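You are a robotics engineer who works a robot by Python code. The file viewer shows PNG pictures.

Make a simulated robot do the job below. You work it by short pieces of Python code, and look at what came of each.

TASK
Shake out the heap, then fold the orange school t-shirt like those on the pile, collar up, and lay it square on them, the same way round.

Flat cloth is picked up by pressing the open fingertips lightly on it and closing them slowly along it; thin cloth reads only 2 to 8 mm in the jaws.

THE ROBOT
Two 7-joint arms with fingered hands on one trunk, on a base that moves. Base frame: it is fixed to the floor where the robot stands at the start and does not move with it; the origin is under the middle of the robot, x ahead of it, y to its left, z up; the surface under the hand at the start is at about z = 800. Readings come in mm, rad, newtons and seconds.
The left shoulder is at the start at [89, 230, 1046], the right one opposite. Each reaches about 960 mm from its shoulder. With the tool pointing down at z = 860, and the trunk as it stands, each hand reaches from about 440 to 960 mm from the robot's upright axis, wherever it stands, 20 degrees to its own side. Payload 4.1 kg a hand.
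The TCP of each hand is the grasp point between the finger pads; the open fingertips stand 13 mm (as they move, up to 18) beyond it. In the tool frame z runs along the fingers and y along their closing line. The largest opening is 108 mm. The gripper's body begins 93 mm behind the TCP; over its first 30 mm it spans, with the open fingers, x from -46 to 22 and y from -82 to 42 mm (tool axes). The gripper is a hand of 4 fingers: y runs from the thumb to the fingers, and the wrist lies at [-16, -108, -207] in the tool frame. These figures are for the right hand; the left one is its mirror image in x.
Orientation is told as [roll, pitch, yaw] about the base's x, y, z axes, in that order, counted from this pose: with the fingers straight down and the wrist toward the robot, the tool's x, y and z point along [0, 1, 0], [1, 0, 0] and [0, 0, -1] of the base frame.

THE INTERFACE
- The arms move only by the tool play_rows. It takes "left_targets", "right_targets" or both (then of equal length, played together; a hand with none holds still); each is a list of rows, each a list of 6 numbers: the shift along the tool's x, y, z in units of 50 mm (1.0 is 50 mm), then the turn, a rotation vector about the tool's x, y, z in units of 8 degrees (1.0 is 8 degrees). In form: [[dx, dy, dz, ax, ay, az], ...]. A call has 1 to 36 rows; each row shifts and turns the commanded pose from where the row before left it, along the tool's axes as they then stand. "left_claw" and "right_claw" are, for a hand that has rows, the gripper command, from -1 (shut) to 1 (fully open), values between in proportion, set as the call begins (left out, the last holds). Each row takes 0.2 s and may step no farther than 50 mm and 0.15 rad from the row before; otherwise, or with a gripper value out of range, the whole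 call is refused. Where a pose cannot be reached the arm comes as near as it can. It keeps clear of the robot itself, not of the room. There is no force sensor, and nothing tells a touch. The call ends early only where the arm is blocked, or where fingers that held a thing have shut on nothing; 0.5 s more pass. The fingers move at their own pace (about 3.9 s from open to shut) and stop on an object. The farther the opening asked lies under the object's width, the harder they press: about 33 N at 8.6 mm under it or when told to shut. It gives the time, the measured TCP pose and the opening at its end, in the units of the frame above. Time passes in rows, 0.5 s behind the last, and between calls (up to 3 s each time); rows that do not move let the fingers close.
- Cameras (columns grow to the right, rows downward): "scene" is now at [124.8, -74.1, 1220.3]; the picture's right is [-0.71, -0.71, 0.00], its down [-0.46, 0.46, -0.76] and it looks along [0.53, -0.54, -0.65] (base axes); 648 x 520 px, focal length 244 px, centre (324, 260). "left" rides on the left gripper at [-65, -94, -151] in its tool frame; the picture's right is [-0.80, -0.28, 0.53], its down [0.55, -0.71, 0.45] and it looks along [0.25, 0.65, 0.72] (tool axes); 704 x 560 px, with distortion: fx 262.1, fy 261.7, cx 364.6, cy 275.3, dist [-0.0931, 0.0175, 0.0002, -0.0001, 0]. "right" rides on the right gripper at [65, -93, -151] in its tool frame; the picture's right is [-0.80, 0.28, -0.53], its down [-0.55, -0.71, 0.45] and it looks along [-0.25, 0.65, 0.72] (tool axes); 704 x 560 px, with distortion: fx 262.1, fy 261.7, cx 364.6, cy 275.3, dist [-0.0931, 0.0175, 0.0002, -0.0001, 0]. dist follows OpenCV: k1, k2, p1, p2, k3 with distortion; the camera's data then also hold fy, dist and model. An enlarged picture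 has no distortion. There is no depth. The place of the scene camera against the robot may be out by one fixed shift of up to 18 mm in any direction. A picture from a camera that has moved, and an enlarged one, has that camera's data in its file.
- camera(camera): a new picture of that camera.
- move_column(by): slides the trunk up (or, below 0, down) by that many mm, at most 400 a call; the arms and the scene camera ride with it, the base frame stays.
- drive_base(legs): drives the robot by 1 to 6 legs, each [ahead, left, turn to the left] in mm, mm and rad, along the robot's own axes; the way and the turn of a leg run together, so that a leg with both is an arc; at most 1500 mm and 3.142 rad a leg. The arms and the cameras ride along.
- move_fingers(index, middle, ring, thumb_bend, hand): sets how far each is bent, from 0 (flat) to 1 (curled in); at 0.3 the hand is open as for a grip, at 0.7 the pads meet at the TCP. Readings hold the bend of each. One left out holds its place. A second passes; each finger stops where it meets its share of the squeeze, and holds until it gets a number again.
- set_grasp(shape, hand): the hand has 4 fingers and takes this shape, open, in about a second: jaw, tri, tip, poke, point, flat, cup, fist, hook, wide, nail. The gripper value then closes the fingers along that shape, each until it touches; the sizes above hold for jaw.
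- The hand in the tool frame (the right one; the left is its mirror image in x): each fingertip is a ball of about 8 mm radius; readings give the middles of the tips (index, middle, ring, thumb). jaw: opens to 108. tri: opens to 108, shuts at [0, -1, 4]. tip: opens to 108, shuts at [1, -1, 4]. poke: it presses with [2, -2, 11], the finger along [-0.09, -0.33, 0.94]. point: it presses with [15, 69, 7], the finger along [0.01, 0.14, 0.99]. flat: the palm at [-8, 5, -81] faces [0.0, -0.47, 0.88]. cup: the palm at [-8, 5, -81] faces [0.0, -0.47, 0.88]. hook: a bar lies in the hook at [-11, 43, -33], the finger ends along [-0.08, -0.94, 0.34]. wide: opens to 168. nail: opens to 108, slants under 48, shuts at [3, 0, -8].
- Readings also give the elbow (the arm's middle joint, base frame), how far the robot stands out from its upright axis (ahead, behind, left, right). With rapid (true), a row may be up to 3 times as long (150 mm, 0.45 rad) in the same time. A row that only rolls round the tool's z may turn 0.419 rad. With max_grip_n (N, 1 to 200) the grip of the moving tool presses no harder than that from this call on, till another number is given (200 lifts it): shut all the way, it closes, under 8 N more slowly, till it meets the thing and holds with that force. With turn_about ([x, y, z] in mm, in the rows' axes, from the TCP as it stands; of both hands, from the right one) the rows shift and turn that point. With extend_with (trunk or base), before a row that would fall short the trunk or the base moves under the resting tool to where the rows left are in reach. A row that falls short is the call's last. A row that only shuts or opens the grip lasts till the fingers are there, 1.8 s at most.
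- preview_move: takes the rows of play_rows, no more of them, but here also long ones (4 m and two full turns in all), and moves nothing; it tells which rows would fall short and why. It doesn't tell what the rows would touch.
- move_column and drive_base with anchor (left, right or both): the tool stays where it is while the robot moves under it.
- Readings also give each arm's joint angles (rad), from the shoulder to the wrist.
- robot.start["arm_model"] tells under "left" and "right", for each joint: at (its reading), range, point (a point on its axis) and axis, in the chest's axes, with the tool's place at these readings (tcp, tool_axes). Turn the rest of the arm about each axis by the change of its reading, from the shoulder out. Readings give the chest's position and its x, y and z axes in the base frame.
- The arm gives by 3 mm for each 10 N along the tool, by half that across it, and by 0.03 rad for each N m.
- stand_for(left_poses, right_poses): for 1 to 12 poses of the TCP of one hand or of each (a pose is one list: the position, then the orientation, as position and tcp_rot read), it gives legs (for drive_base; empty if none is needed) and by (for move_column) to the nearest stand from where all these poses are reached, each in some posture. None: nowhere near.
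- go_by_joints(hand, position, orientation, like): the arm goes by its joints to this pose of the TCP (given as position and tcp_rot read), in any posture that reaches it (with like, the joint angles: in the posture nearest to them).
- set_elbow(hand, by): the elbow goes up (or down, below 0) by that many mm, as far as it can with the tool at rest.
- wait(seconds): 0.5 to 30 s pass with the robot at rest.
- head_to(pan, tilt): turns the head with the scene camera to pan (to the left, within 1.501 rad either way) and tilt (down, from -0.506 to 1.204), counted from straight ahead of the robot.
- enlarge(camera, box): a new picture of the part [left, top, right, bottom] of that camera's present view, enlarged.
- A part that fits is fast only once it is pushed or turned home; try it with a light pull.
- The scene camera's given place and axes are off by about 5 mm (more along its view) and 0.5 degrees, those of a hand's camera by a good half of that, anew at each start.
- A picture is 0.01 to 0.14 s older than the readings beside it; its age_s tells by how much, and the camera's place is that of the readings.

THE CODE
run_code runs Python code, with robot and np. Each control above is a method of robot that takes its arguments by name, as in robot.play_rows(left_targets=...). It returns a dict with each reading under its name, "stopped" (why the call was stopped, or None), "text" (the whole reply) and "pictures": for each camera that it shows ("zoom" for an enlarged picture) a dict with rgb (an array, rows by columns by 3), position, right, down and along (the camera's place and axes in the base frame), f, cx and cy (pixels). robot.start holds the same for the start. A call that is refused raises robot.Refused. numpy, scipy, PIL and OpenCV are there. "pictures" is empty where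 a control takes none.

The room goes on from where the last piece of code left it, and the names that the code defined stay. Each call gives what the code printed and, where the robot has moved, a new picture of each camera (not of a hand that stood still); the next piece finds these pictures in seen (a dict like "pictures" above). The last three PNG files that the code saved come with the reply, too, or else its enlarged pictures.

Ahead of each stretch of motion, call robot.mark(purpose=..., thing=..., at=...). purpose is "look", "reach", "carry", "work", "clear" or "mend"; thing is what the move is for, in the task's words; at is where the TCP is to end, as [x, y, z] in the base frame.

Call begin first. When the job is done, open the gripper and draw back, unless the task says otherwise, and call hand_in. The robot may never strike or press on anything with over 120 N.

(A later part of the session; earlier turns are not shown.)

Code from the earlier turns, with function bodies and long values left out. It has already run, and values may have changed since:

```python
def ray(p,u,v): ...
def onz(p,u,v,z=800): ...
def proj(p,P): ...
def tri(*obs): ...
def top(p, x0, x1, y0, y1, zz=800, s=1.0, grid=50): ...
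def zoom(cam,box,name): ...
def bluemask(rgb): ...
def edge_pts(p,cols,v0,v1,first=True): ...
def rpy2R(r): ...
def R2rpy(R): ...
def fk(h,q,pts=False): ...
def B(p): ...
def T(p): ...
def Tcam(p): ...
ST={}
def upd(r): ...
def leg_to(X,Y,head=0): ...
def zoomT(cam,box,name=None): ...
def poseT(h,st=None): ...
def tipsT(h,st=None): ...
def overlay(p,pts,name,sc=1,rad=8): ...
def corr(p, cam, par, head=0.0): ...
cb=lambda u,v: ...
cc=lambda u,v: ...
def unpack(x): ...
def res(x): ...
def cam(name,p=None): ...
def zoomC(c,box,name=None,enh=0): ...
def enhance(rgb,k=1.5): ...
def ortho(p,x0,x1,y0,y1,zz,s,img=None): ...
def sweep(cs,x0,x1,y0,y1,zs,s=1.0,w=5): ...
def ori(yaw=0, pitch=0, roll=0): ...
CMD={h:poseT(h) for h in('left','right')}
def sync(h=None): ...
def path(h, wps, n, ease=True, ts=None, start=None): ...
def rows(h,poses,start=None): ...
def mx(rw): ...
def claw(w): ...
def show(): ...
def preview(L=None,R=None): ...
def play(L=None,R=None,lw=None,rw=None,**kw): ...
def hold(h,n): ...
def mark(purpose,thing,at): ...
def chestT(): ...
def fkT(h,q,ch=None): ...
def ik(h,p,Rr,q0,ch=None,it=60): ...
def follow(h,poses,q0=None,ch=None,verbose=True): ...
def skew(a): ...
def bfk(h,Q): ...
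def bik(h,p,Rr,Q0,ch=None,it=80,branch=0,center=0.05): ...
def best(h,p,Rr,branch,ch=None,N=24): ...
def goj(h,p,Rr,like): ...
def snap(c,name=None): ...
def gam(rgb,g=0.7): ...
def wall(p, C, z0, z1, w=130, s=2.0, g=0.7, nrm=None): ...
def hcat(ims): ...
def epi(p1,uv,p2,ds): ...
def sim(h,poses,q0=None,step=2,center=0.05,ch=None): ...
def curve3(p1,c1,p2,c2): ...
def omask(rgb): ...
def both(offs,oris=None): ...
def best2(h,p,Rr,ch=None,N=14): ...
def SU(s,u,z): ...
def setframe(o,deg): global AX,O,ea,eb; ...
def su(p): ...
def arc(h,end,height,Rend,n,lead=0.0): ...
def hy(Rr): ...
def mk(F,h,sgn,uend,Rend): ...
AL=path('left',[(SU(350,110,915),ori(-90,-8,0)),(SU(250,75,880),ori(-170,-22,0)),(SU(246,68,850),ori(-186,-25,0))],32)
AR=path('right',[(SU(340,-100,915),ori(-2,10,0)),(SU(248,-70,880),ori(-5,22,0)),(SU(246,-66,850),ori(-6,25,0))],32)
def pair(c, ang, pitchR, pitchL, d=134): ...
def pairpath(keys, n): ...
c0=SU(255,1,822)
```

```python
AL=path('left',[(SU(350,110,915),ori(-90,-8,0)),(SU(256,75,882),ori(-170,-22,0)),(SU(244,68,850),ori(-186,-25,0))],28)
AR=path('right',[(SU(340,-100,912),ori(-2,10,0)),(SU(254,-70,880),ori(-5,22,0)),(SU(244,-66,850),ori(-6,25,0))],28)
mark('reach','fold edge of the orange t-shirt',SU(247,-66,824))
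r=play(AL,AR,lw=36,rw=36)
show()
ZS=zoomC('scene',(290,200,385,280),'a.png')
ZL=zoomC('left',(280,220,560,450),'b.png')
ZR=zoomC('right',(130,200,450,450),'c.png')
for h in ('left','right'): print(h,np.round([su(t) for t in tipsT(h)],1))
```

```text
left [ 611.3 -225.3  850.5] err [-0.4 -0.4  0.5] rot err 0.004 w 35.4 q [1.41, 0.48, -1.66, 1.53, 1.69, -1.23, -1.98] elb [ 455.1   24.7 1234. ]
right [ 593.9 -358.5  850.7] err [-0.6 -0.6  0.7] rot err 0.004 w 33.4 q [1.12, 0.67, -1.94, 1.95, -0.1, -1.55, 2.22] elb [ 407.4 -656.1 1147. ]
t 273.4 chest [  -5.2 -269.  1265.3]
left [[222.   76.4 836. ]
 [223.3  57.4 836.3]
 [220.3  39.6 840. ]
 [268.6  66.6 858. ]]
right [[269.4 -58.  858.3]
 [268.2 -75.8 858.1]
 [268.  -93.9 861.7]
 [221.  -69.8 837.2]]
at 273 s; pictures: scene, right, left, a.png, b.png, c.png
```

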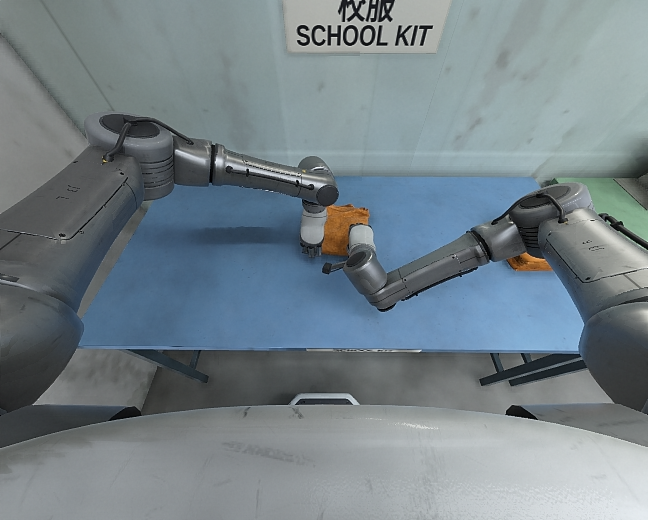

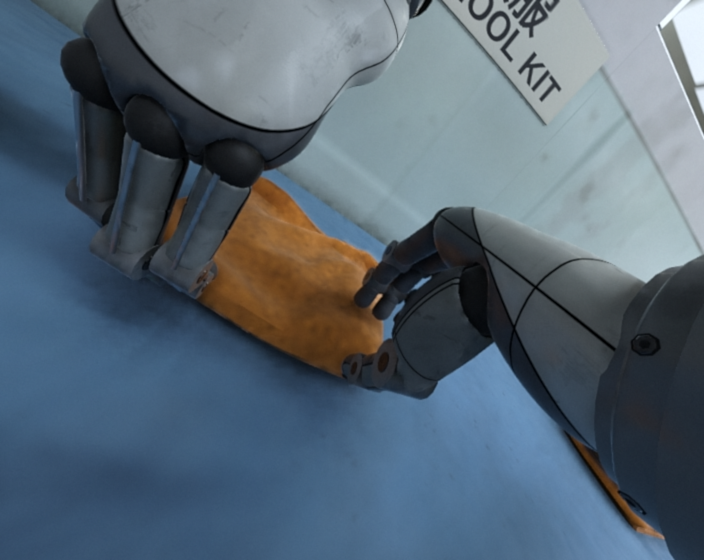

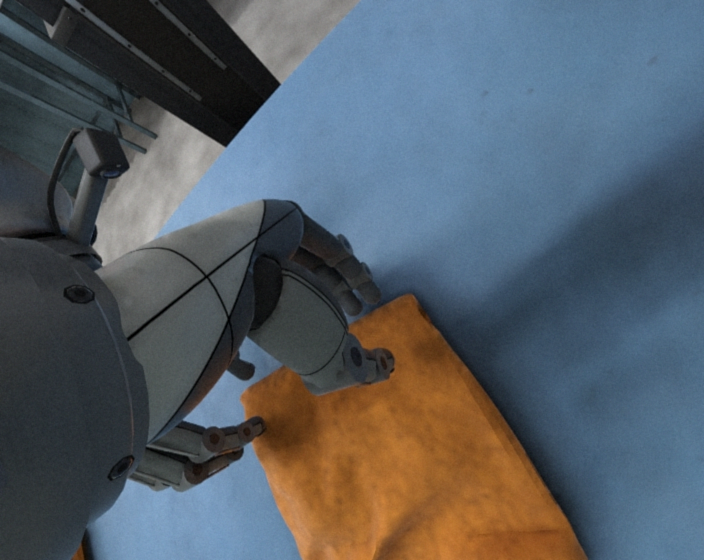

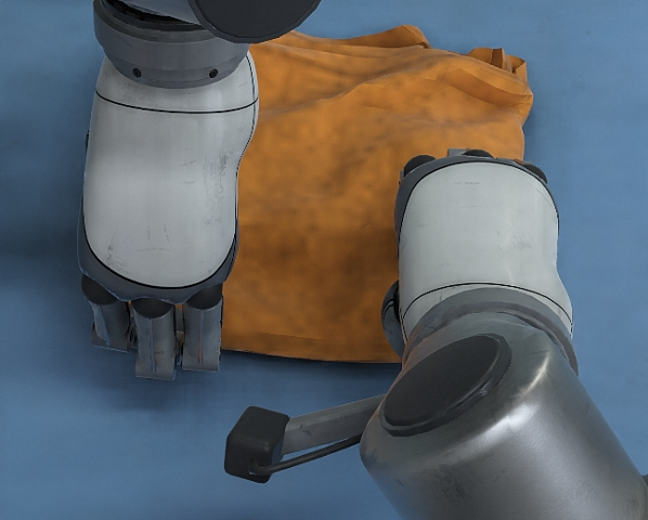

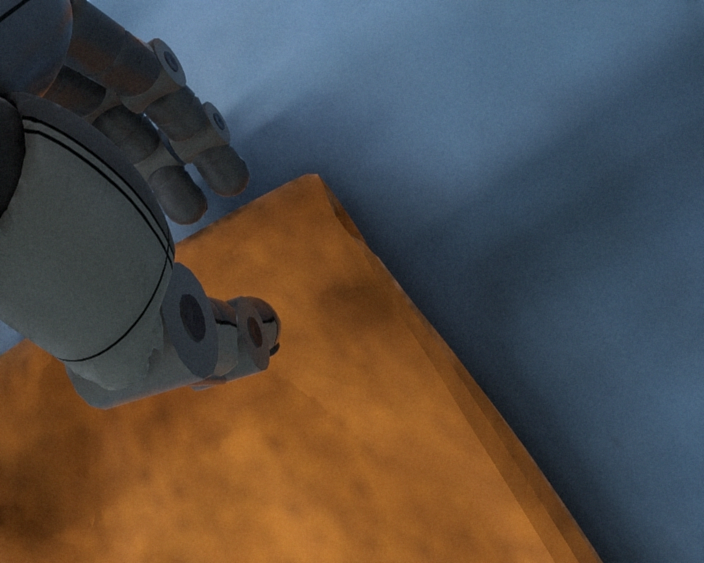

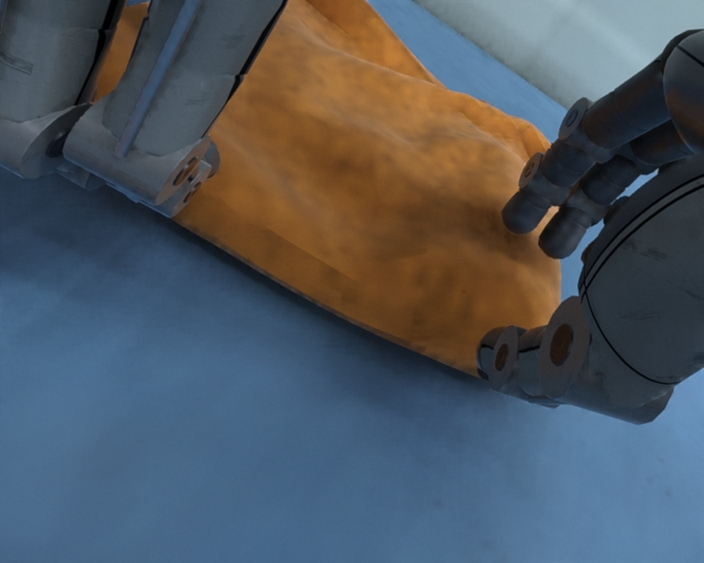

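```python
for z in (803,808,815):
    print(z,'R',[np.round(su(np.array(onz(ZR,*uv,z=z)))[:2]) for uv in ((178,220),(330,310),(478,378))])
for z in (808,815,822):
    print(z,'L',[np.round(su(np.array(onz(ZL,*uv,z=z)))[:2]) for uv in ((315,175),(240,208),(176,244),(20,343))])
print(su(T(np.array(ZL['position']))) if 'position' in ZL else ZL.keys())
# facet line on the top of the roll, seen by scene and right camera
print(su(tri((ZS,300,341),(ZR,300,248))[0]), tri((ZS,300,341),(ZR,300,248))[1])
```

```text
803 R [array([237.,  37.]), array([236., -20.]), array([244., -83.])]
808 R [array([233.,  36.]), array([231., -20.]), array([238., -80.])]
815 R [array([226.,  34.]), array([225., -19.]), array([231., -76.])]
808 L [array([231.,  97.]), array([227.,  65.]), array([226.,  34.]), array([228., -55.])]
815 L [array([232.,  98.]), array([228.,  67.]), array([227.,  37.]), array([229., -50.])]
822 L [array([233., 100.]), array([229.,  69.]), array([229.,  40.]), array([230., -44.])]
[ 242.9  388.7 1030. ]
[222.7  -3.5 831.8] [3.2, 3.2]
at 273 s; pictures: none, as the robot has not moved
```

```python
RL=ori(-186,-25,0); RR=ori(-6,25,0)
DL=path('left',[(SU(238,68,835),RL),(SU(240,68,822),RL)],5)
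DR=path('right',[(SU(240,-66,835),RR),(SU(243,-66,821),RR)],5)
r=play(DL,DR)
show()
ZS=zoomC('scene',(290,200,385,280),'a.png')
ZL=zoomC('left',(300,240,480,420),'b.png')
ZR=zoomC('right',(130,220,450,450),'c.png')
for h in ('left','right'): print(h,np.round([su(t) for t in tipsT(h)],1))
```

```text
left [ 607.  -224.7  822.8] err [-0.7 -0.2  0.8] rot err 0.004 w 35.4 q [1.37, 0.46, -1.67, 1.5, 1.66, -1.21, -1.99] elb [ 452.5   20.4 1215. ]
right [ 592.1 -357.8  823.7] err [-1.4 -0.1  2.7] rot err 0.005 w 33.8 q [1.09, 0.64, -1.96, 1.88, -0.13, -1.52, 2.25] elb [ 404.4 -648.7 1131. ]
t 274.8 chest [  -6.3 -269.  1264.9]
left [[217.7  76.4 808.3]
 [219.   57.5 808.6]
 [216.   39.7 812.3]
 [264.3  66.7 830.3]]
right [[267.6 -57.6 831.3]
 [266.3 -75.3 831.1]
 [266.1 -93.4 834.8]
 [220.4 -69.4 810.1]]
at 275 s; pictures: scene, right, left, a.png, b.png, c.png
```

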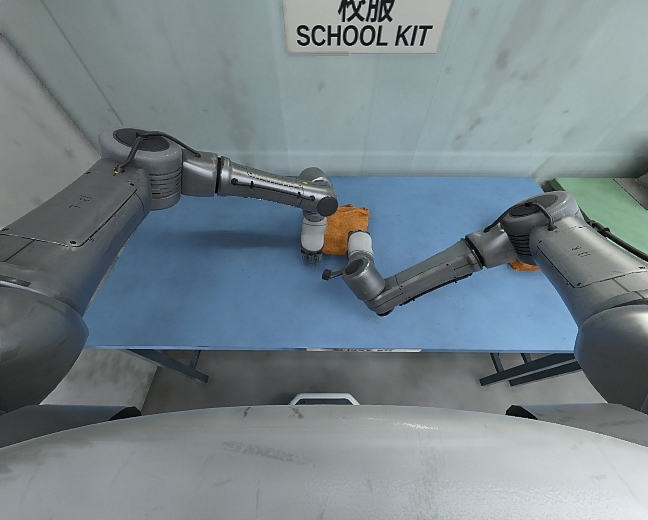

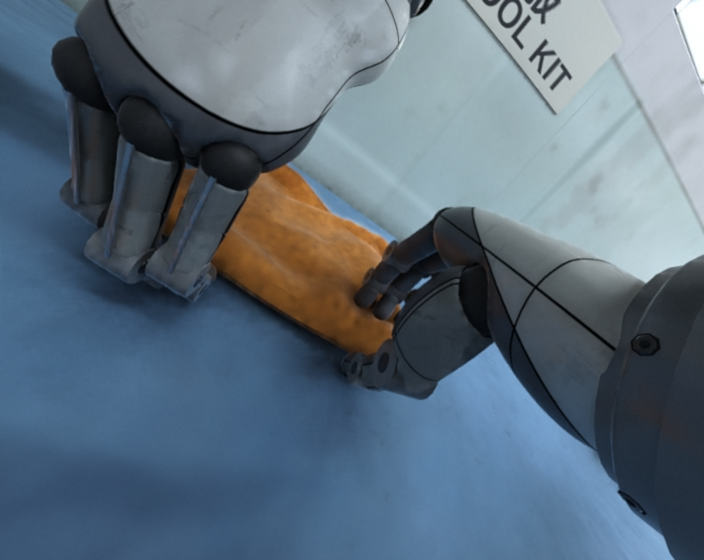

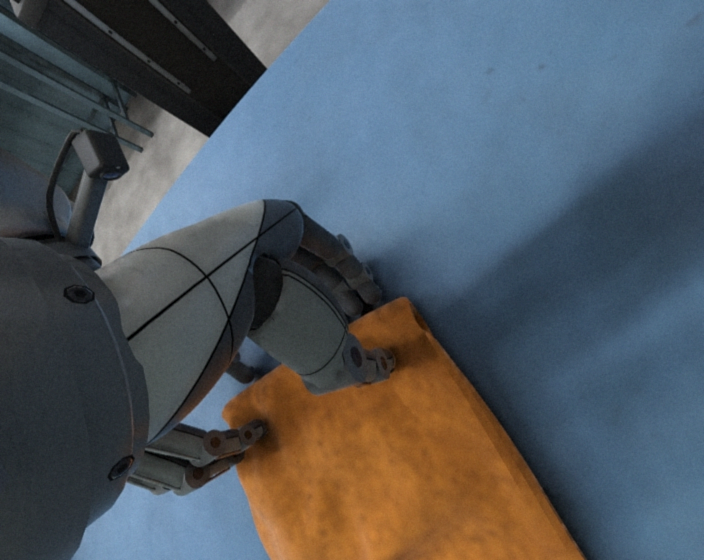

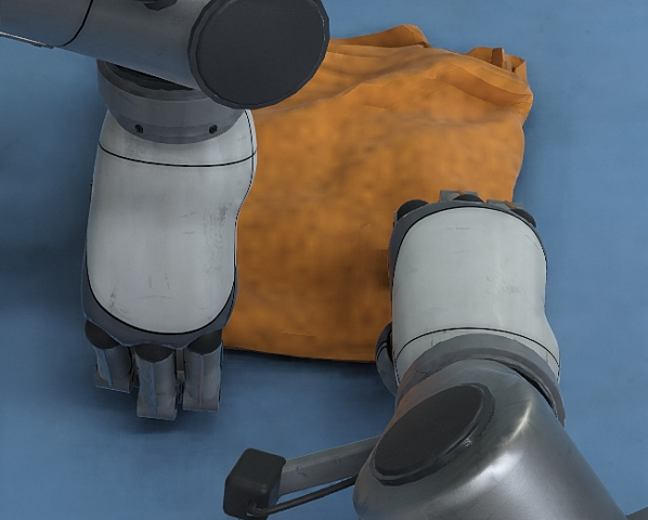

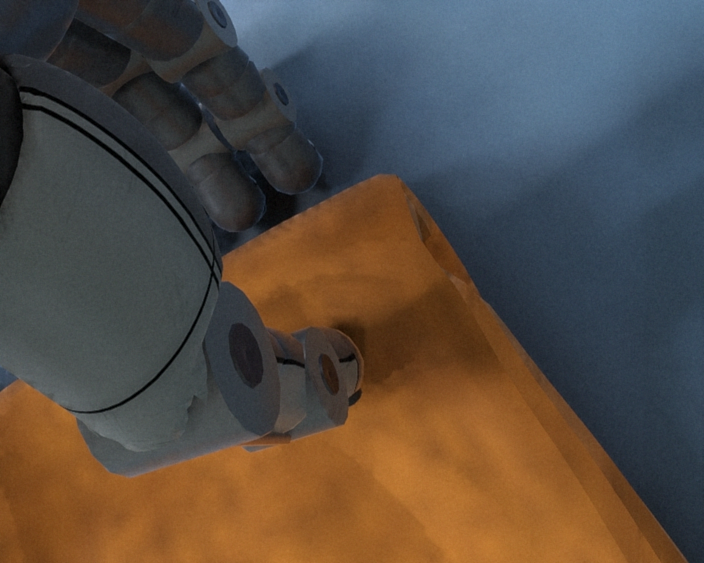

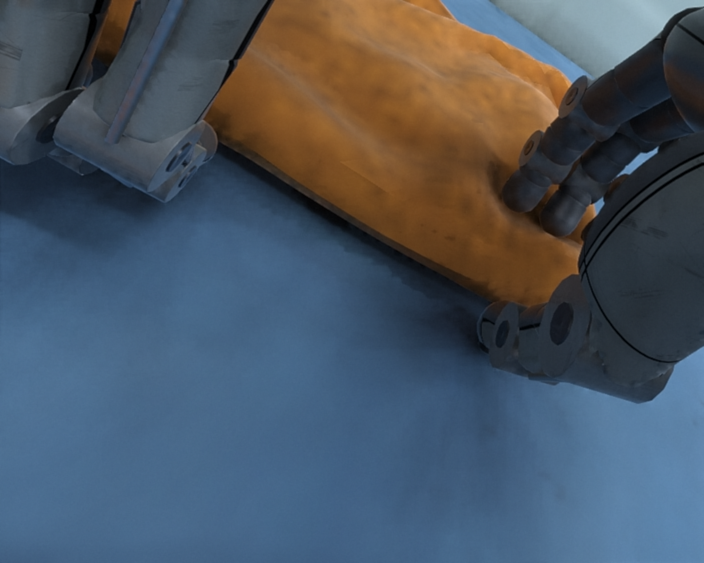

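```python
DL=path('left',[(SU(254,68,817),RL)],6,ease=False); DL+= [DL[-1]]*3
DR=path('right',[(SU(256,-66,817),RR)],6,ease=False); DR+= [DR[-1]]*3
r=play(DL,DR,lw=0,rw=0)
show()
ZS=zoomC('scene',(290,200,385,280),'a.png')
ZL=zoomC('left',(300,240,480,420),'b.png')
ZR=zoomC('right',(130,200,450,430),'c.png')
for h in ('left','right'): print(h,np.round([su(t) for t in tipsT(h)],1)); print(ST[h+'_fingertips'])
```

```text
left [ 621.1 -226.6  818.4] err [-0.5 -0.3  1.4] rot err 0.004 w 0.0 q [1.36, 0.43, -1.66, 1.42, 1.67, -1.22, -2.04] elb [ 453.2   10.9 1209. ]
right [ 606.2 -358.8  821.4] err [-0.2  0.6  4.4] rot err 0.010 w 0.0 q [1.1, 0.63, -1.96, 1.84, -0.13, -1.49, 2.26] elb [ 406.8 -646.7 1134. ]
t 277.4 chest [  -6.2 -268.8 1264.6]
left [[251.1  77.5 813.2]
 [251.6  56.3 811.8]
 [253.6  39.1 817. ]
 [266.2  68.1 821.1]]
[[-9.9, 4.1, 3.8], [11.3, 4.8, 5.1], [28.5, 1.2, 1.0], [-0.1, -12.7, 2.9]]
right [[262.  -56.4 818.8]
 [262.2 -80.2 821. ]
 [255.6 -92.4 820.4]
 [247.2 -64.7 813.7]]
[[8.8, 4.8, 5.2], [-15.0, 5.3, 3.0], [-27.0, -1.2, 0.5], [1.0, -11.0, 3.3]]
at 278 s; pictures: scene, right, left, a.png, b.png, c.png
```

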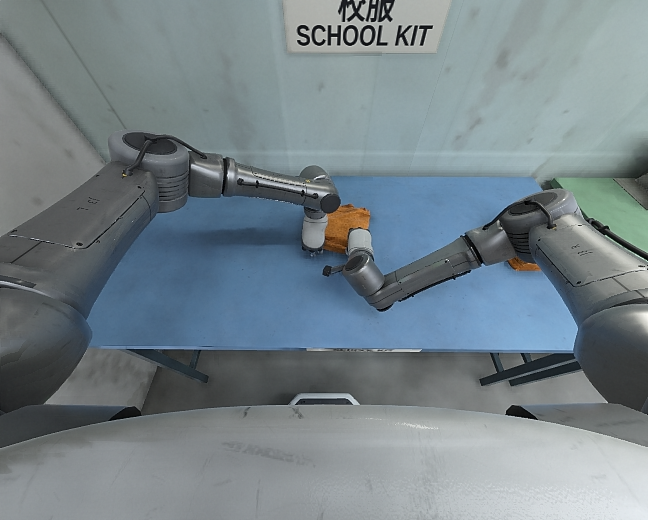

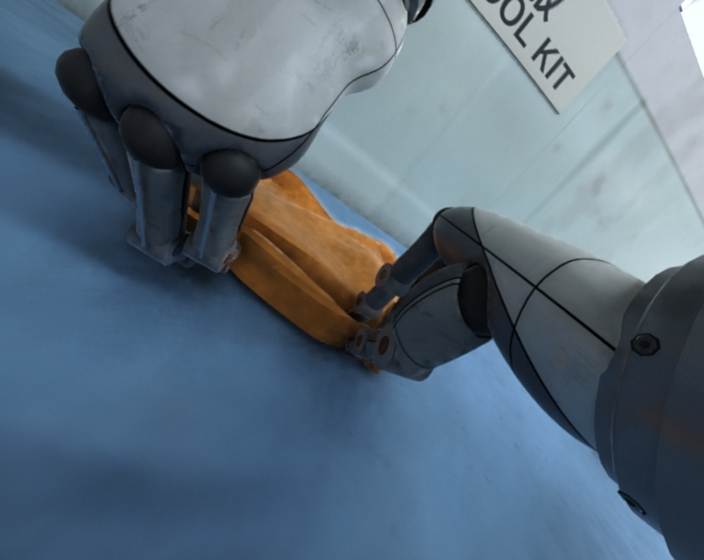

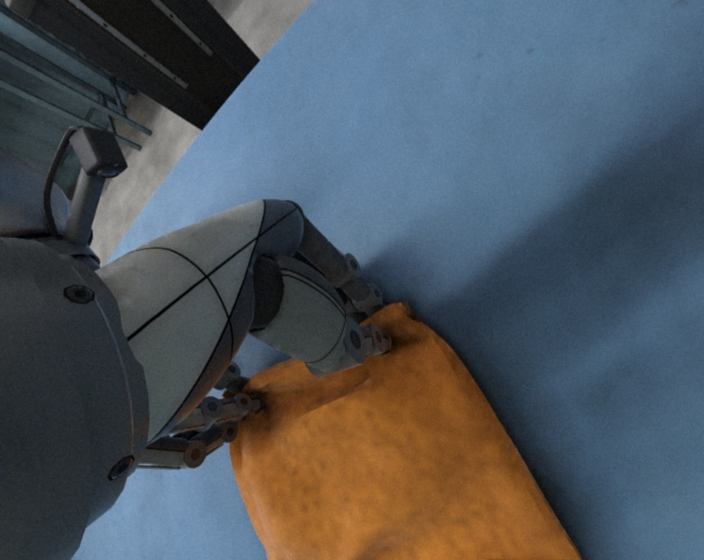

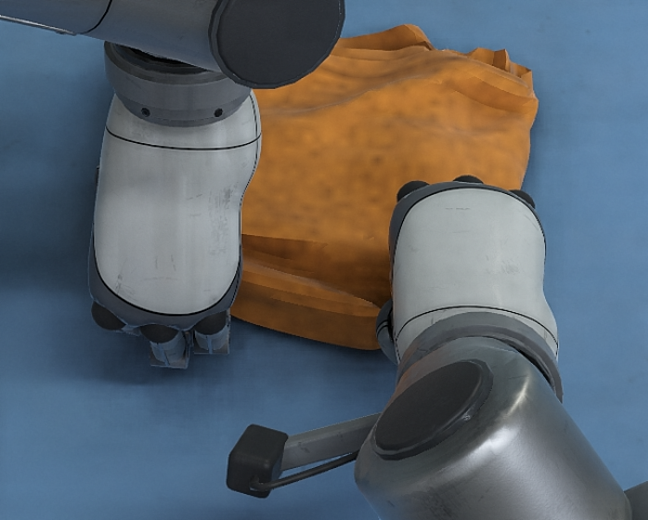

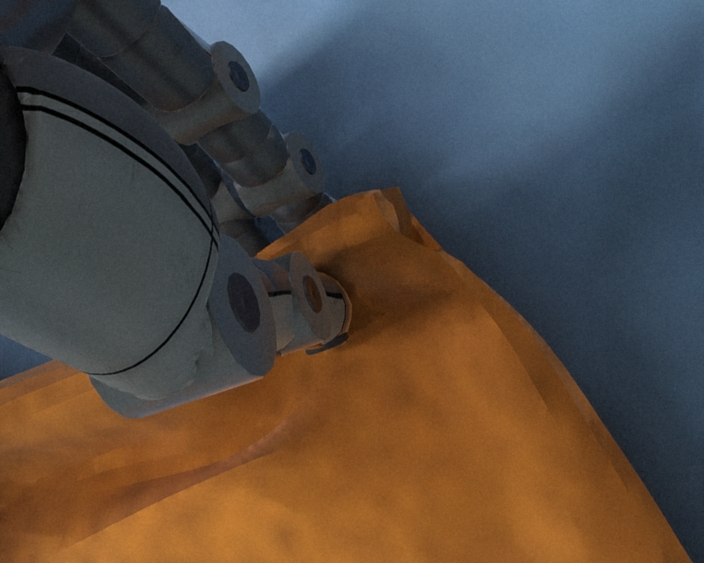

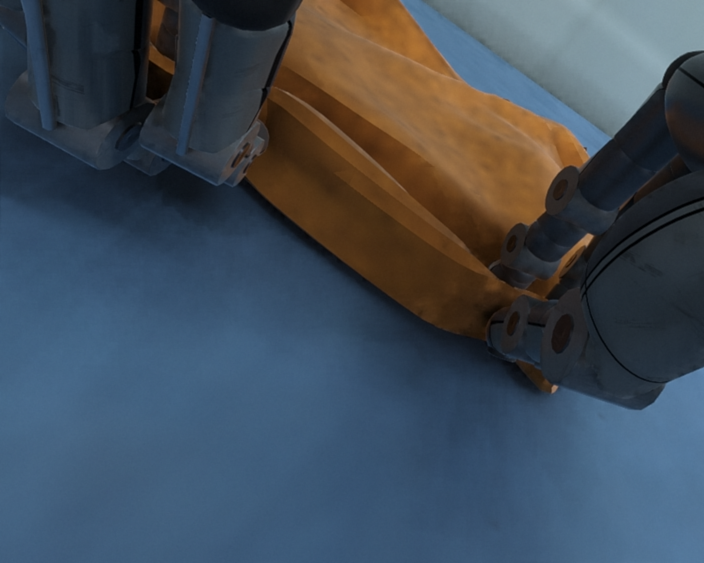

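```python
c0=SU(255,1,818)
keys=[(c0[0],c0[1],818,-6,25,134),(616,-295,850,-6,25,135),(618,-296,915,-6,26,136)]
L1,R1=pairpath(keys,9)
print(np.round(L1[0][0]),np.round(CMD['left'][0]),np.round(R1[0][0]),np.round(CMD['right'][0]))
mark('carry','folded orange t-shirt to the pile',(704,-865,875))
r=play(L1,R1)
show()
ZS=zoomC('scene',(285,185,390,285),'a.png')
ZL=zoomC('left',(200,230,540,540),'b.png')
ZR=zoomC('right',(100,180,450,500),'c.png')
for h in ('left','right'): print(ST[h+'_fingertips'])
```

```text
[ 621. -226.  821.] [ 622. -226.  817.] [ 607. -360.  821.] [ 606. -359.  817.]
left [ 624.4 -228.9  916.1] err [-0.7 -0.5  1.1] rot err 0.003 w 0.0 q [1.5, 0.52, -1.6, 1.57, 1.75, -1.31, -1.97] elb [ 457.2   29.9 1273. ]
right [ 610.5 -364.1  915.8] err [-0.4 -0.4  0.8] rot err 0.007 w 0.0 q [1.21, 0.74, -1.88, 2.06, -0.04, -1.56, 2.17] elb [ 414.9 -671.5 1190. ]
t 279.9 chest [  -5.1 -269.1 1264.8]
[[-10.0, 4.6, 4.7], [10.2, 5.3, 6.5], [28.5, 1.2, 1.0], [0.8, -12.9, 4.3]]
[[10.2, 4.3, 5.4], [-15.1, 3.9, 4.1], [-27.9, -1.5, -0.4], [0.9, -10.1, 2.6]]
at 280 s; pictures: scene, right, left, a.png, b.png, c.png
```

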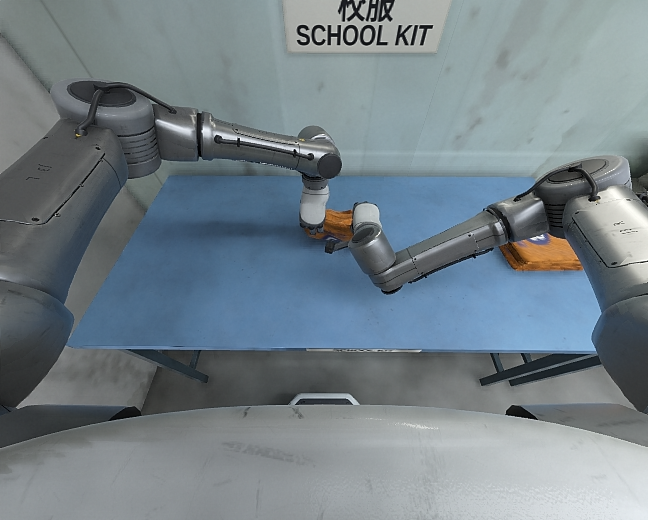

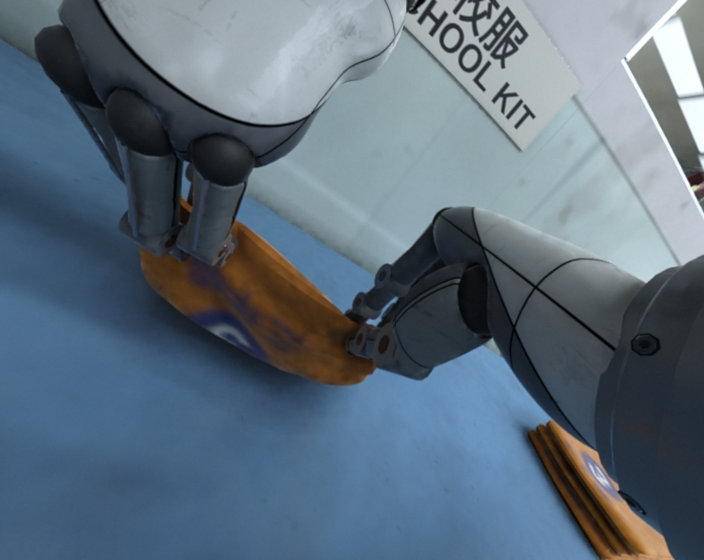

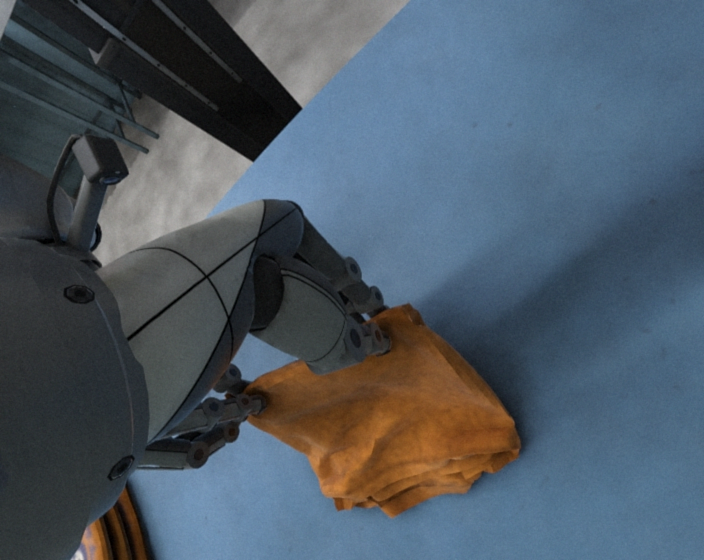

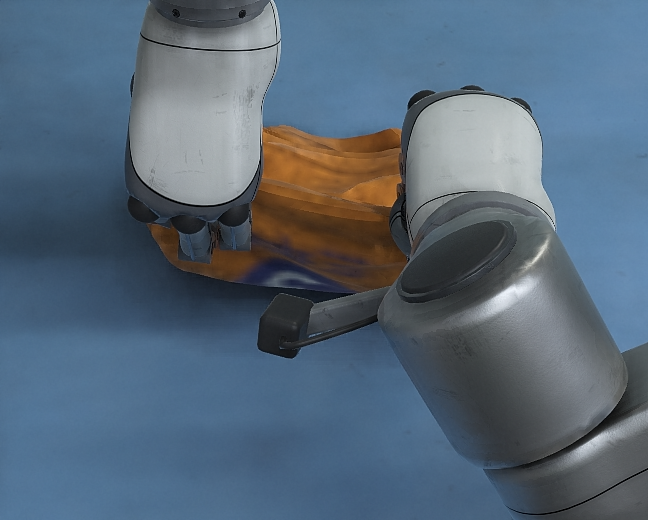

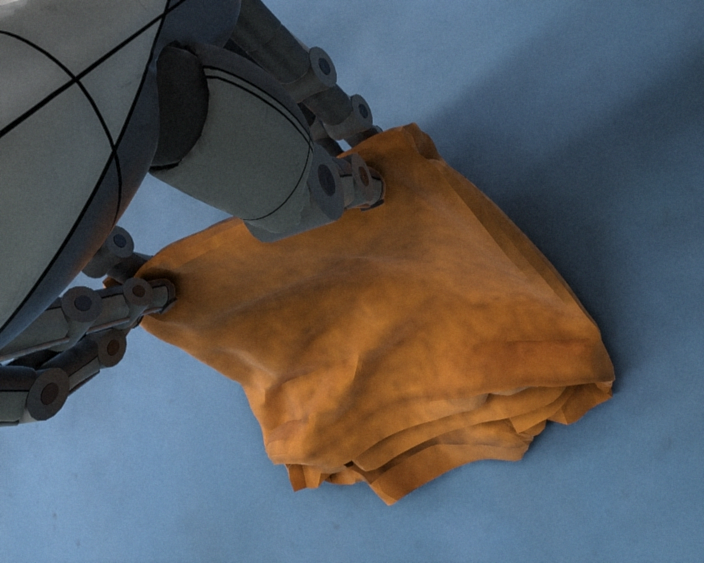

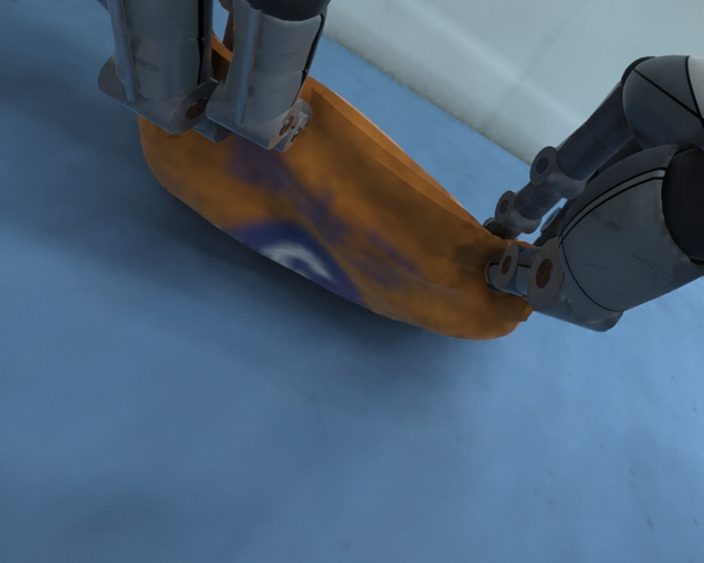

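```python
keys=[(618,-296,915,-6,26,136),(608,-303,1020,-2,27,136),(600,-330,1105,30,20,136),(600,-420,1140,94,0,136)]
L1,R1=pairpath(keys,32)
print(preview(L1,R1))
sim('left',L1,step=8); sim('right',R1,step=8)
```

```text
L (18.1, 0.116) R (16.4, 0.116) every row is in reach
left fingertips at the last pose, as now bent (base frame): [[317.0, -597.0, 1136.0], [337.0, -603.0, 1135.0], [355.0, -605.0, 1140.0], [332.0, -583.0, 1136.0]]
right fingertips at the last pose, as now bent (base frame): [[449.0, -631.0, 1136.0], [473.0, -640.0, 1137.0], [483.0, -650.0, 1141.0], [453.0, -648.0, 1138.0]]
None
7 [ 617. -231.  983.] [1.56, 0.58, -1.51, 1.66, 1.79, -1.39, -1.89] [0.] [0.62] [ 458.   44. 1304.]
15 [ 572. -263. 1098.] [1.72, 0.62, -1.4, 1.68, 2.06, -1.41, -1.36] [0.] [0.59] [ 450.   37. 1373.]
23 [ 536. -359. 1135.] [1.66, 0.58, -1.24, 1.73, 1.96, -1.15, -0.47] [0.] [0.78] [ 455.   30. 1352.]
31 [ 532. -425. 1140.] [1.64, 0.54, -1.26, 1.83, 1.62, -0.93, 0.14] [0.] [0.68] [ 459.   18. 1337.]
7 [ 606. -367.  983.] [0.98, 0.79, -1.47, 2.17, -0.08, -1.61, 1.78] [0.] [0.34] [ 378. -704. 1134.]
15 [ 628. -387. 1098.] [1.12, 1.14, -1.26, 2.26, 0.39, -0.96, 1.33] [0.] [0.25] [ 340. -787. 1248.]
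23 [ 664. -405. 1135.] [1.5, 1.14, -1.32, 1.78, 2.01, -0.78, -0.39] [0.] [0.74] [ 366. -754. 1350.]
31 [ 668. -415. 1140.] [1.38, 0.94, -0.99, 1.5, 2.04, -1.33, -0.79] [0.] [0.67] [ 407. -709. 1301.]
at 280 s; pictures: scene
```

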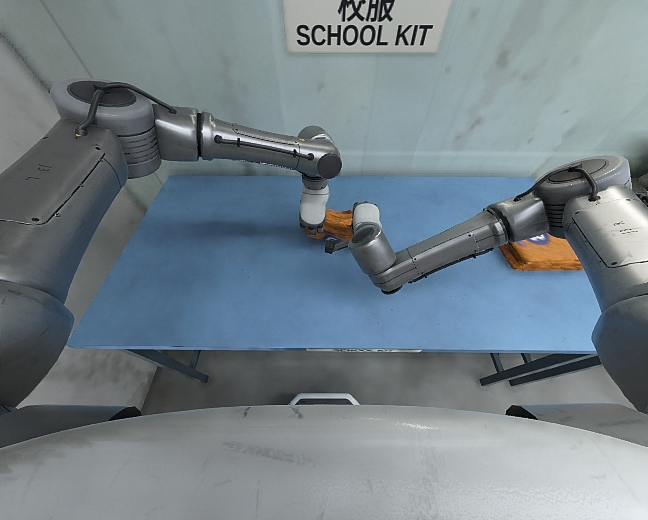

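```python
r=play(L1,R1)
show()
ZS=zoomC('scene',(300,100,480,270),'a.png')
snap('left','b.png');snap('right','c.png')
for h in ('left','right'): print(ST[h+'_fingertips'])
```

```text
left [ 530.7 -424.4 1140.2] err [-1.5  0.3  0.2] rot err 0.005 w 0.0 q [1.99, 0.58, -1.67, 1.84, 1.97, -0.54, 0.02] elb [ 422.2   -8.4 1460. ]
right [ 666.8 -415.8 1141.6] err [-1.  -0.5  1.6] rot err 0.003 w 0.0 q [1.97, 0.91, -2.34, 1.32, -0.03, 1.0, 1.45] elb [ 391.3 -656.3 1456. ]
t 287.9 chest [  -4.9 -269.7 1265. ]
[[-10.0, 4.6, 4.7], [11.1, 5.7, 6.3], [28.3, 1.4, 0.0], [-0.3, -11.2, 4.1]]
[[10.6, 3.3, 5.0], [-8.7, 3.8, 4.8], [-28.1, 0.1, 0.2], [0.9, -8.6, 2.6]]
at 288 s; pictures: scene, right, left, a.png, b.png, c.png
```

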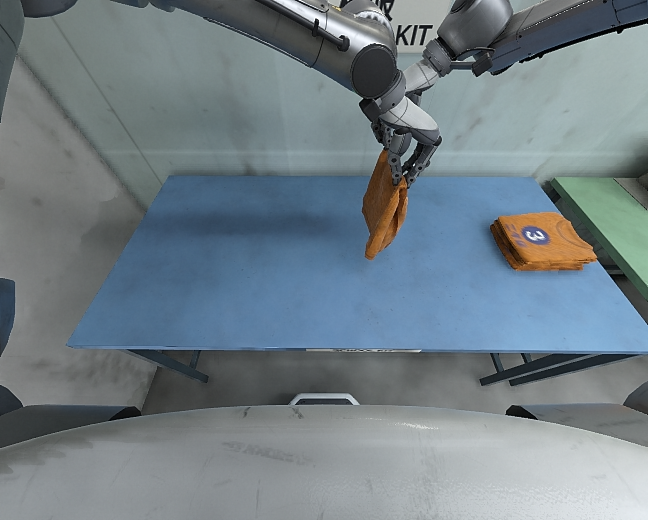

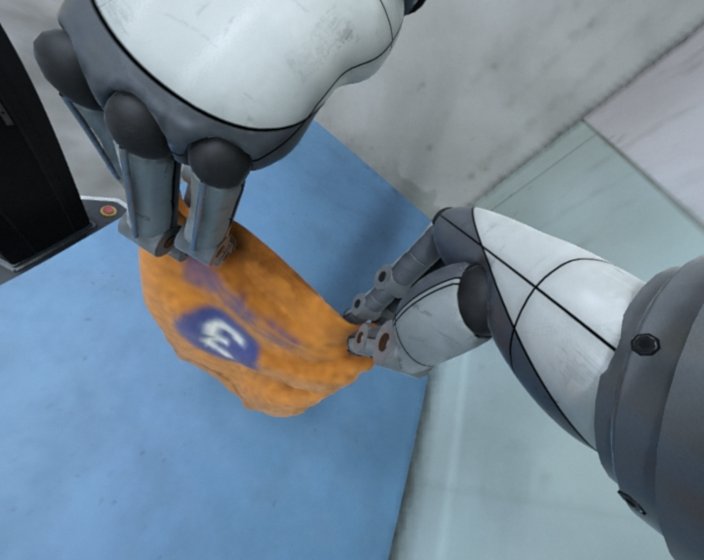

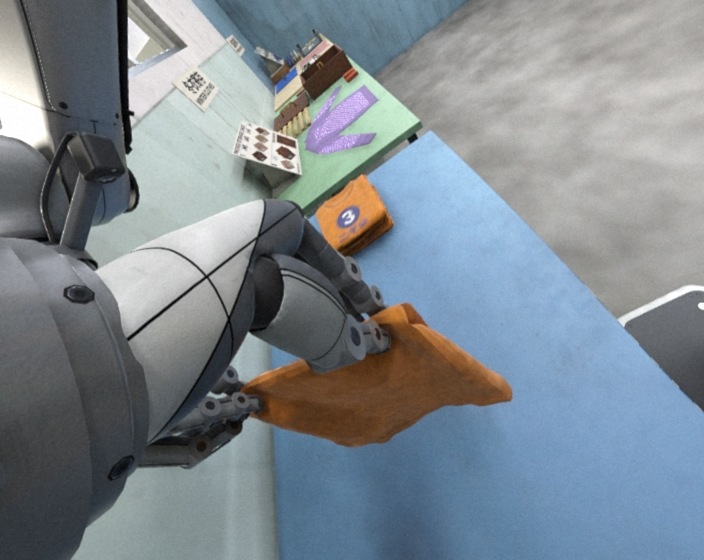

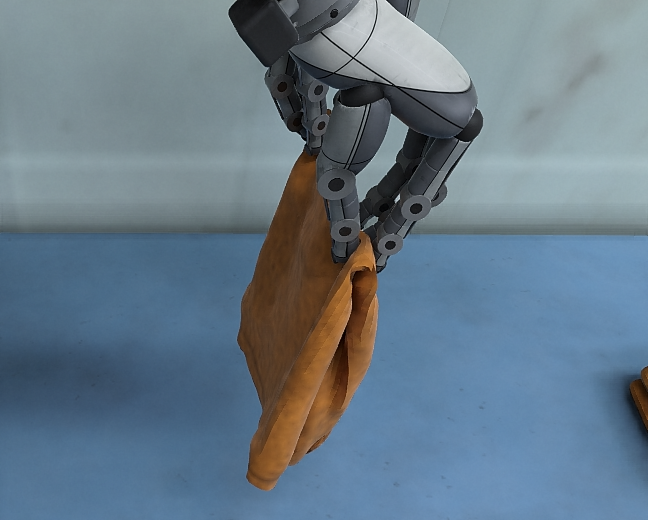

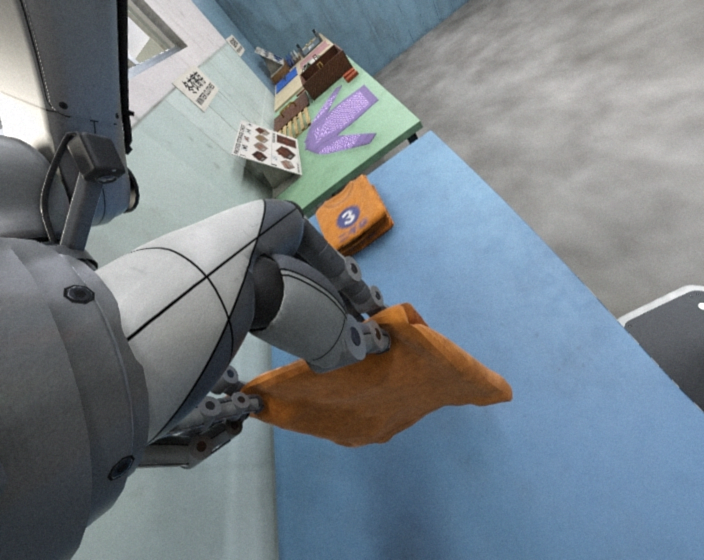

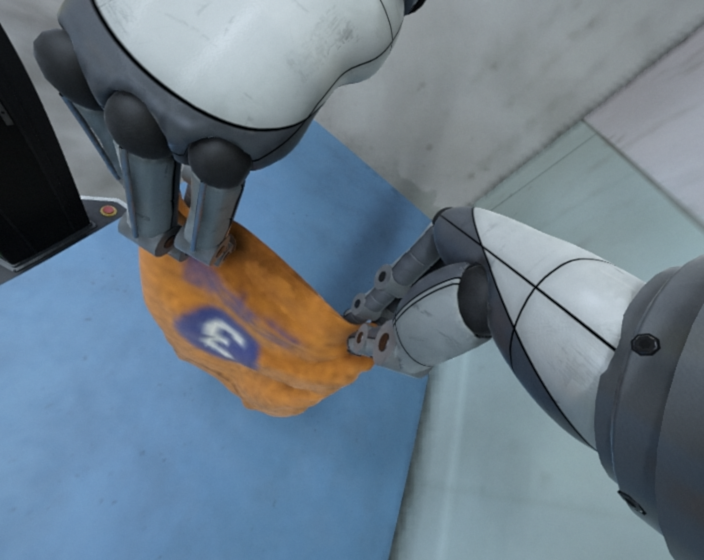

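```python
ZL=zoomC('left',(230,280,530,470),'b.png')
ZR=zoomC('right',(120,200,400,430),'c.png')
print(tri((ZS,262,488),(cam('left'),511,394)))
for bx,by in ((30,-940),(50,-920)):
    dy=-268-by; dx=-13-bx
    keys=[(600,-420,1140,94,0,136),(645+dx,-1105+dy,1110,94,0,134),(637+dx,-980+dy,975,94,-12,134),(629+dx,-870+dy,875,94,-30,134)]
    L2,R2=pairpath(keys,24)
    print('base Y',by); preview(L2,R2)
    sim('left',L2,step=4); print(); sim('right',R2,step=4)
```

```text
(array([ 475.1, -379.5,  943.7]), [3.0, 3.0])
base Y -940
L (25.9, 0.04) R (25.9, 0.04) every row is in reach
left fingertips at the last pose, as now bent (base frame): [[390.0, -389.0, 873.0], [409.0, -396.0, 871.0], [428.0, -395.0, 876.0], [404.0, -378.0, 866.0]]
right fingertips at the last pose, as now bent (base frame): [[518.0, -424.0, 870.0], [537.0, -430.0, 870.0], [555.0, -437.0, 876.0], [525.0, -437.0, 878.0]]
3 [ 535. -437. 1114.] [1.86, 0.53, -1.58, 1.8, 1.79, -0.62, 0.1] [0.] [0.71] [ 446.  -11. 1410.]
7 [ 534. -414. 1060.] [1.71, 0.57, -1.59, 1.88, 1.57, -0.57, 0.18] [0.] [0.63] [ 455.   22. 1358.]
11 [ 529. -338.  997.] [1.46, 0.76, -1.59, 2.02, 1.35, -0.45, 0.13] [0.] [0.49] [ 436.  116. 1285.]
15 [ 524. -273.  937.] [1.25, 0.9, -1.59, 2.04, 1.46, -0.27, -0.2] [0.] [0.47] [ 397.  182. 1234.]
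19 [ 521. -223.  892.] [0.9, 0.95, -1.25, 1.95, 1.94, -0.41, -0.89] [0.] [0.56] [ 335.  227. 1150.]
23 [ 519. -203.  875.] [0.68, 0.91, -0.98, 1.89, 1.98, -0.58, -1.04] [0.] [0.62] [ 291.  233. 1091.]

3 [ 669. -428. 1114.] [1.69, 0.98, -1.89, 1.22, -0.43, 1.08, 1.66] [0.] [0.67] [ 404. -695. 1378.]
7 [ 667. -404. 1060.] [1.56, 0.92, -1.75, 1.2, -0.6, 1.04, 1.74] [0.] [0.81] [ 418. -687. 1335.]
11 [ 663. -329.  997.] [1.54, 0.72, -1.75, 1.15, -0.79, 0.96, 1.93] [0.] [0.82] [ 449. -623. 1305.]
15 [ 658. -263.  937.] [1.52, 0.48, -1.77, 0.99, -0.95, 0.97, 2.09] [0.] [0.8] [ 468. -540. 1271.]
19 [ 654. -214.  892.] [1.49, 0.24, -1.76, 0.74, -1.09, 1.06, 2.17] [0.] [0.64] [ 464. -455. 1234.]
23 [ 653. -193.  875.] [1.46, 0.12, -1.71, 0.57, -1.2, 1.14, 2.17] [0.] [0.52] [ 453. -414. 1210.]
base Y -920
L (28.0, 0.042) R (28.0, 0.042) every row is in reach
left fingertips at the last pose, as now bent (base frame): [[364.0, -399.0, 873.0], [383.0, -407.0, 872.0], [402.0, -406.0, 876.0], [378.0, -389.0, 866.0]]
right fingertips at the last pose, as now bent (base frame): [[492.0, -434.0, 870.0], [511.0, -441.0, 870.0], [529.0, -448.0, 876.0], [499.0, -447.0, 878.0]]
3 [ 520. -450. 1122.] [1.9, 0.51, -1.59, 1.82, 1.77, -0.6, 0.17] [0.] [0.69] [ 442.  -21. 1422.]
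7 [ 512. -441. 1073.] [1.77, 0.52, -1.61, 1.9, 1.53, -0.56, 0.29] [0.] [0.62] [ 455.   -3. 1375.]
11 [ 509. -365. 1004.] [1.49, 0.71, -1.62, 2.05, 1.21, -0.46, 0.31] [0.] [0.46] [ 444.   95. 1290.]
15 [ 505. -295.  939.] [1.25, 0.86, -1.62, 2.08, 1.14, -0.27, 0.1] [0.] [0.43] [ 402.  173. 1226.]
19 [ 501. -244.  893.] [1.34, 0.91, -1.98, 2.02, 1.23, 0.22, -0.07] [0.] [0.49] [ 398.  184. 1255.]
23 [ 499. -223.  875.] [1.23, 0.94, -1.98, 1.94, 0.93, 0.34, 0.13] [0.] [0.57] [ 379.  204. 1225.]

3 [ 654. -441. 1122.] [1.7, 1.03, -1.89, 1.28, -0.45, 1.08, 1.67] [0.] [0.67] [ 391. -711. 1386.]
7 [ 645. -432. 1073.] [1.56, 1.02, -1.75, 1.31, -0.61, 1.03, 1.74] [0.] [0.82] [ 397. -717. 1346.]
11 [ 642. -356. 1004.] [1.53, 0.81, -1.74, 1.27, -0.81, 0.93, 1.94] [0.] [0.82] [ 435. -657. 1315.]
15 [ 638. -286.  939.] [1.53, 0.57, -1.78, 1.13, -0.98, 0.92, 2.13] [0.] [0.79] [ 463. -572. 1284.]
19 [ 634. -234.  893.] [1.51, 0.33, -1.79, 0.92, -1.11, 1.0, 2.25] [0.] [0.73] [ 468. -489. 1250.]
23 [ 633. -213.  875.] [1.48, 0.22, -1.74, 0.79, -1.21, 1.08, 2.28] [0.] [0.62] [ 463. -451. 1226.]
at 288 s; pictures: scene, b.png, c.png
```

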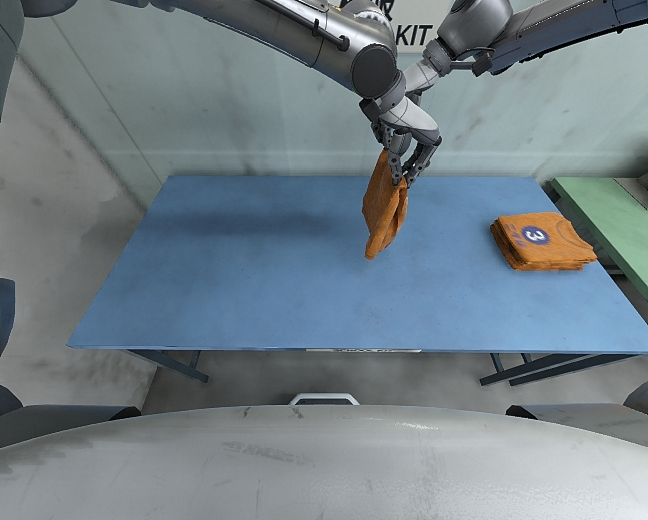

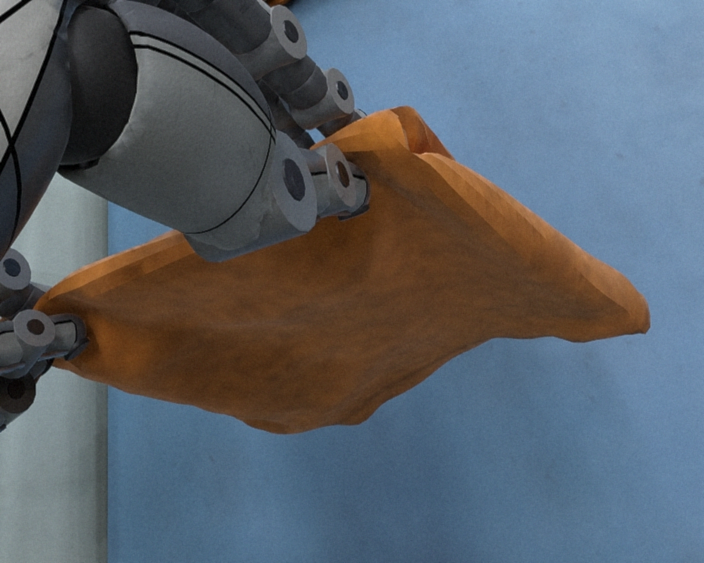

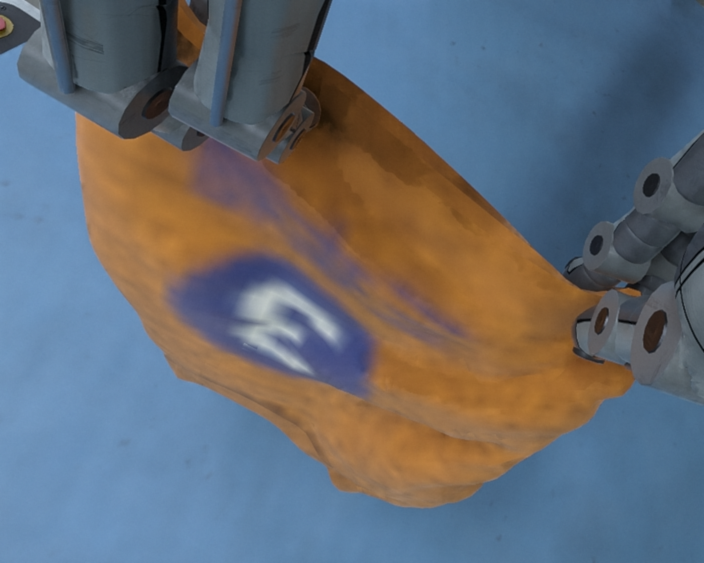

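```python
S=cam('scene')
Zf=zoomC('scene',(270,330,620,420),'a.png',enh=1)
print('foot',onz(S,481,382,z=30),onz(S,484,386,z=0),onz(S,588,360,z=30))
print('left foot',onz(S,207,379,z=30))
for z in (200,300,400): print(z,onz(S,325,393,z=z),onz(S,357,400,z=z))
Lc=cam('left')
print(tri((S,350,394),(Lc,703,287)))
```

```text
foot [  332.4 -1093.5    30. ] [  317.7 -1119.9     0. ] [  445.5 -1724.4    30. ]
left foot [339.5 353.5  30. ]
200 [ 258.  -271.7  200. ] [ 231.2 -414.7  200. ]
300 [ 246.8 -271.4  300. ] [ 222.1 -403.   300. ]
400 [ 235.6 -271.2  400. ] [ 213.  -391.3  400. ]
(array([ 191.3, -370.4,  830.2]), [44.4, 44.4])
at 288 s; pictures: a.png
```

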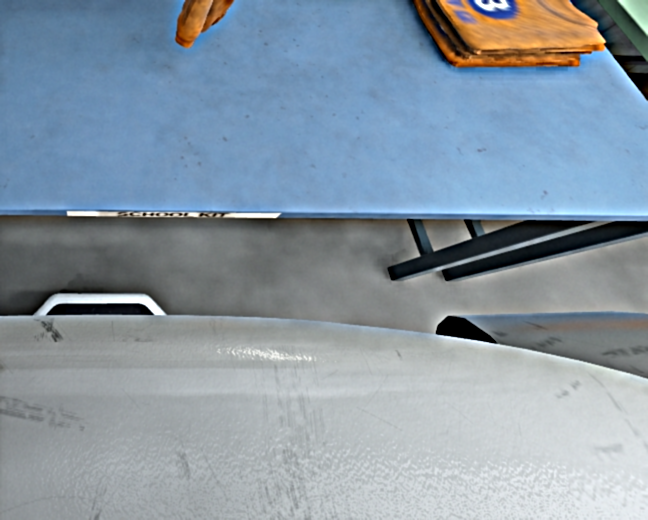

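```python
bx,by=18,-920
dy=-268-by; dx=-13-bx
keys=[(600,-420,1140,94,0,136),(645+dx,-1105+dy,1110,94,0,134),(637+dx,-980+dy,975,94,-12,134),(629+dx,-865+dy,872,94,-30,134),(629+dx,-835+dy,890,94,-30,134)]
L2,R2=pairpath(keys,24)
preview(L2,R2)
sim('left',L2,step=6); print(); sim('right',R2,step=6)
print(leg_to(bx,by))
```

```text
L (30.5, 0.065) R (30.5, 0.065) every row is in reach
left fingertips at the last pose, as now bent (base frame): [[407.0, -380.0, 888.0], [426.0, -387.0, 887.0], [444.0, -386.0, 891.0], [421.0, -369.0, 881.0]]
right fingertips at the last pose, as now bent (base frame): [[535.0, -415.0, 885.0], [554.0, -421.0, 885.0], [572.0, -428.0, 891.0], [541.0, -427.0, 893.0]]
5 [ 547. -455. 1096.] [1.79, 0.47, -1.54, 1.73, 1.74, -0.66, 0.09] [0.] [0.79] [ 455.  -25. 1380.]
11 [ 540. -347.  989.] [1.43, 0.73, -1.57, 1.97, 1.38, -0.44, 0.08] [0.] [0.54] [ 439.  108. 1272.]
17 [ 532. -242.  879.] [0.85, 0.87, -1.18, 1.87, 1.97, -0.45, -0.96] [0.] [0.64] [ 336.  210. 1121.]
23 [ 531. -188.  890.] [0.63, 0.89, -0.86, 1.88, 1.95, -0.69, -1.02] [0.] [0.63] [ 282.  234. 1082.]

5 [ 681. -446. 1096.] [1.6, 0.97, -1.8, 1.14, -0.5, 1.14, 1.64] [0.] [0.77] [ 407. -699. 1352.]
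11 [ 674. -338.  989.] [1.52, 0.7, -1.75, 1.09, -0.8, 0.99, 1.91] [0.] [0.82] [ 451. -617. 1298.]
17 [ 665. -233.  879.] [1.48, 0.22, -1.79, 0.67, -1.09, 1.09, 2.13] [0.] [0.62] [ 462. -452. 1225.]
23 [ 665. -178.  890.] [1.47, 0.04, -1.66, 0.42, -1.2, 1.2, 2.11] [0.] [0.38] [ 445. -386. 1207.]
[26.109852130412197, -651.4143884376986, -0.01382641707272697]
at 288 s; pictures: scene
```

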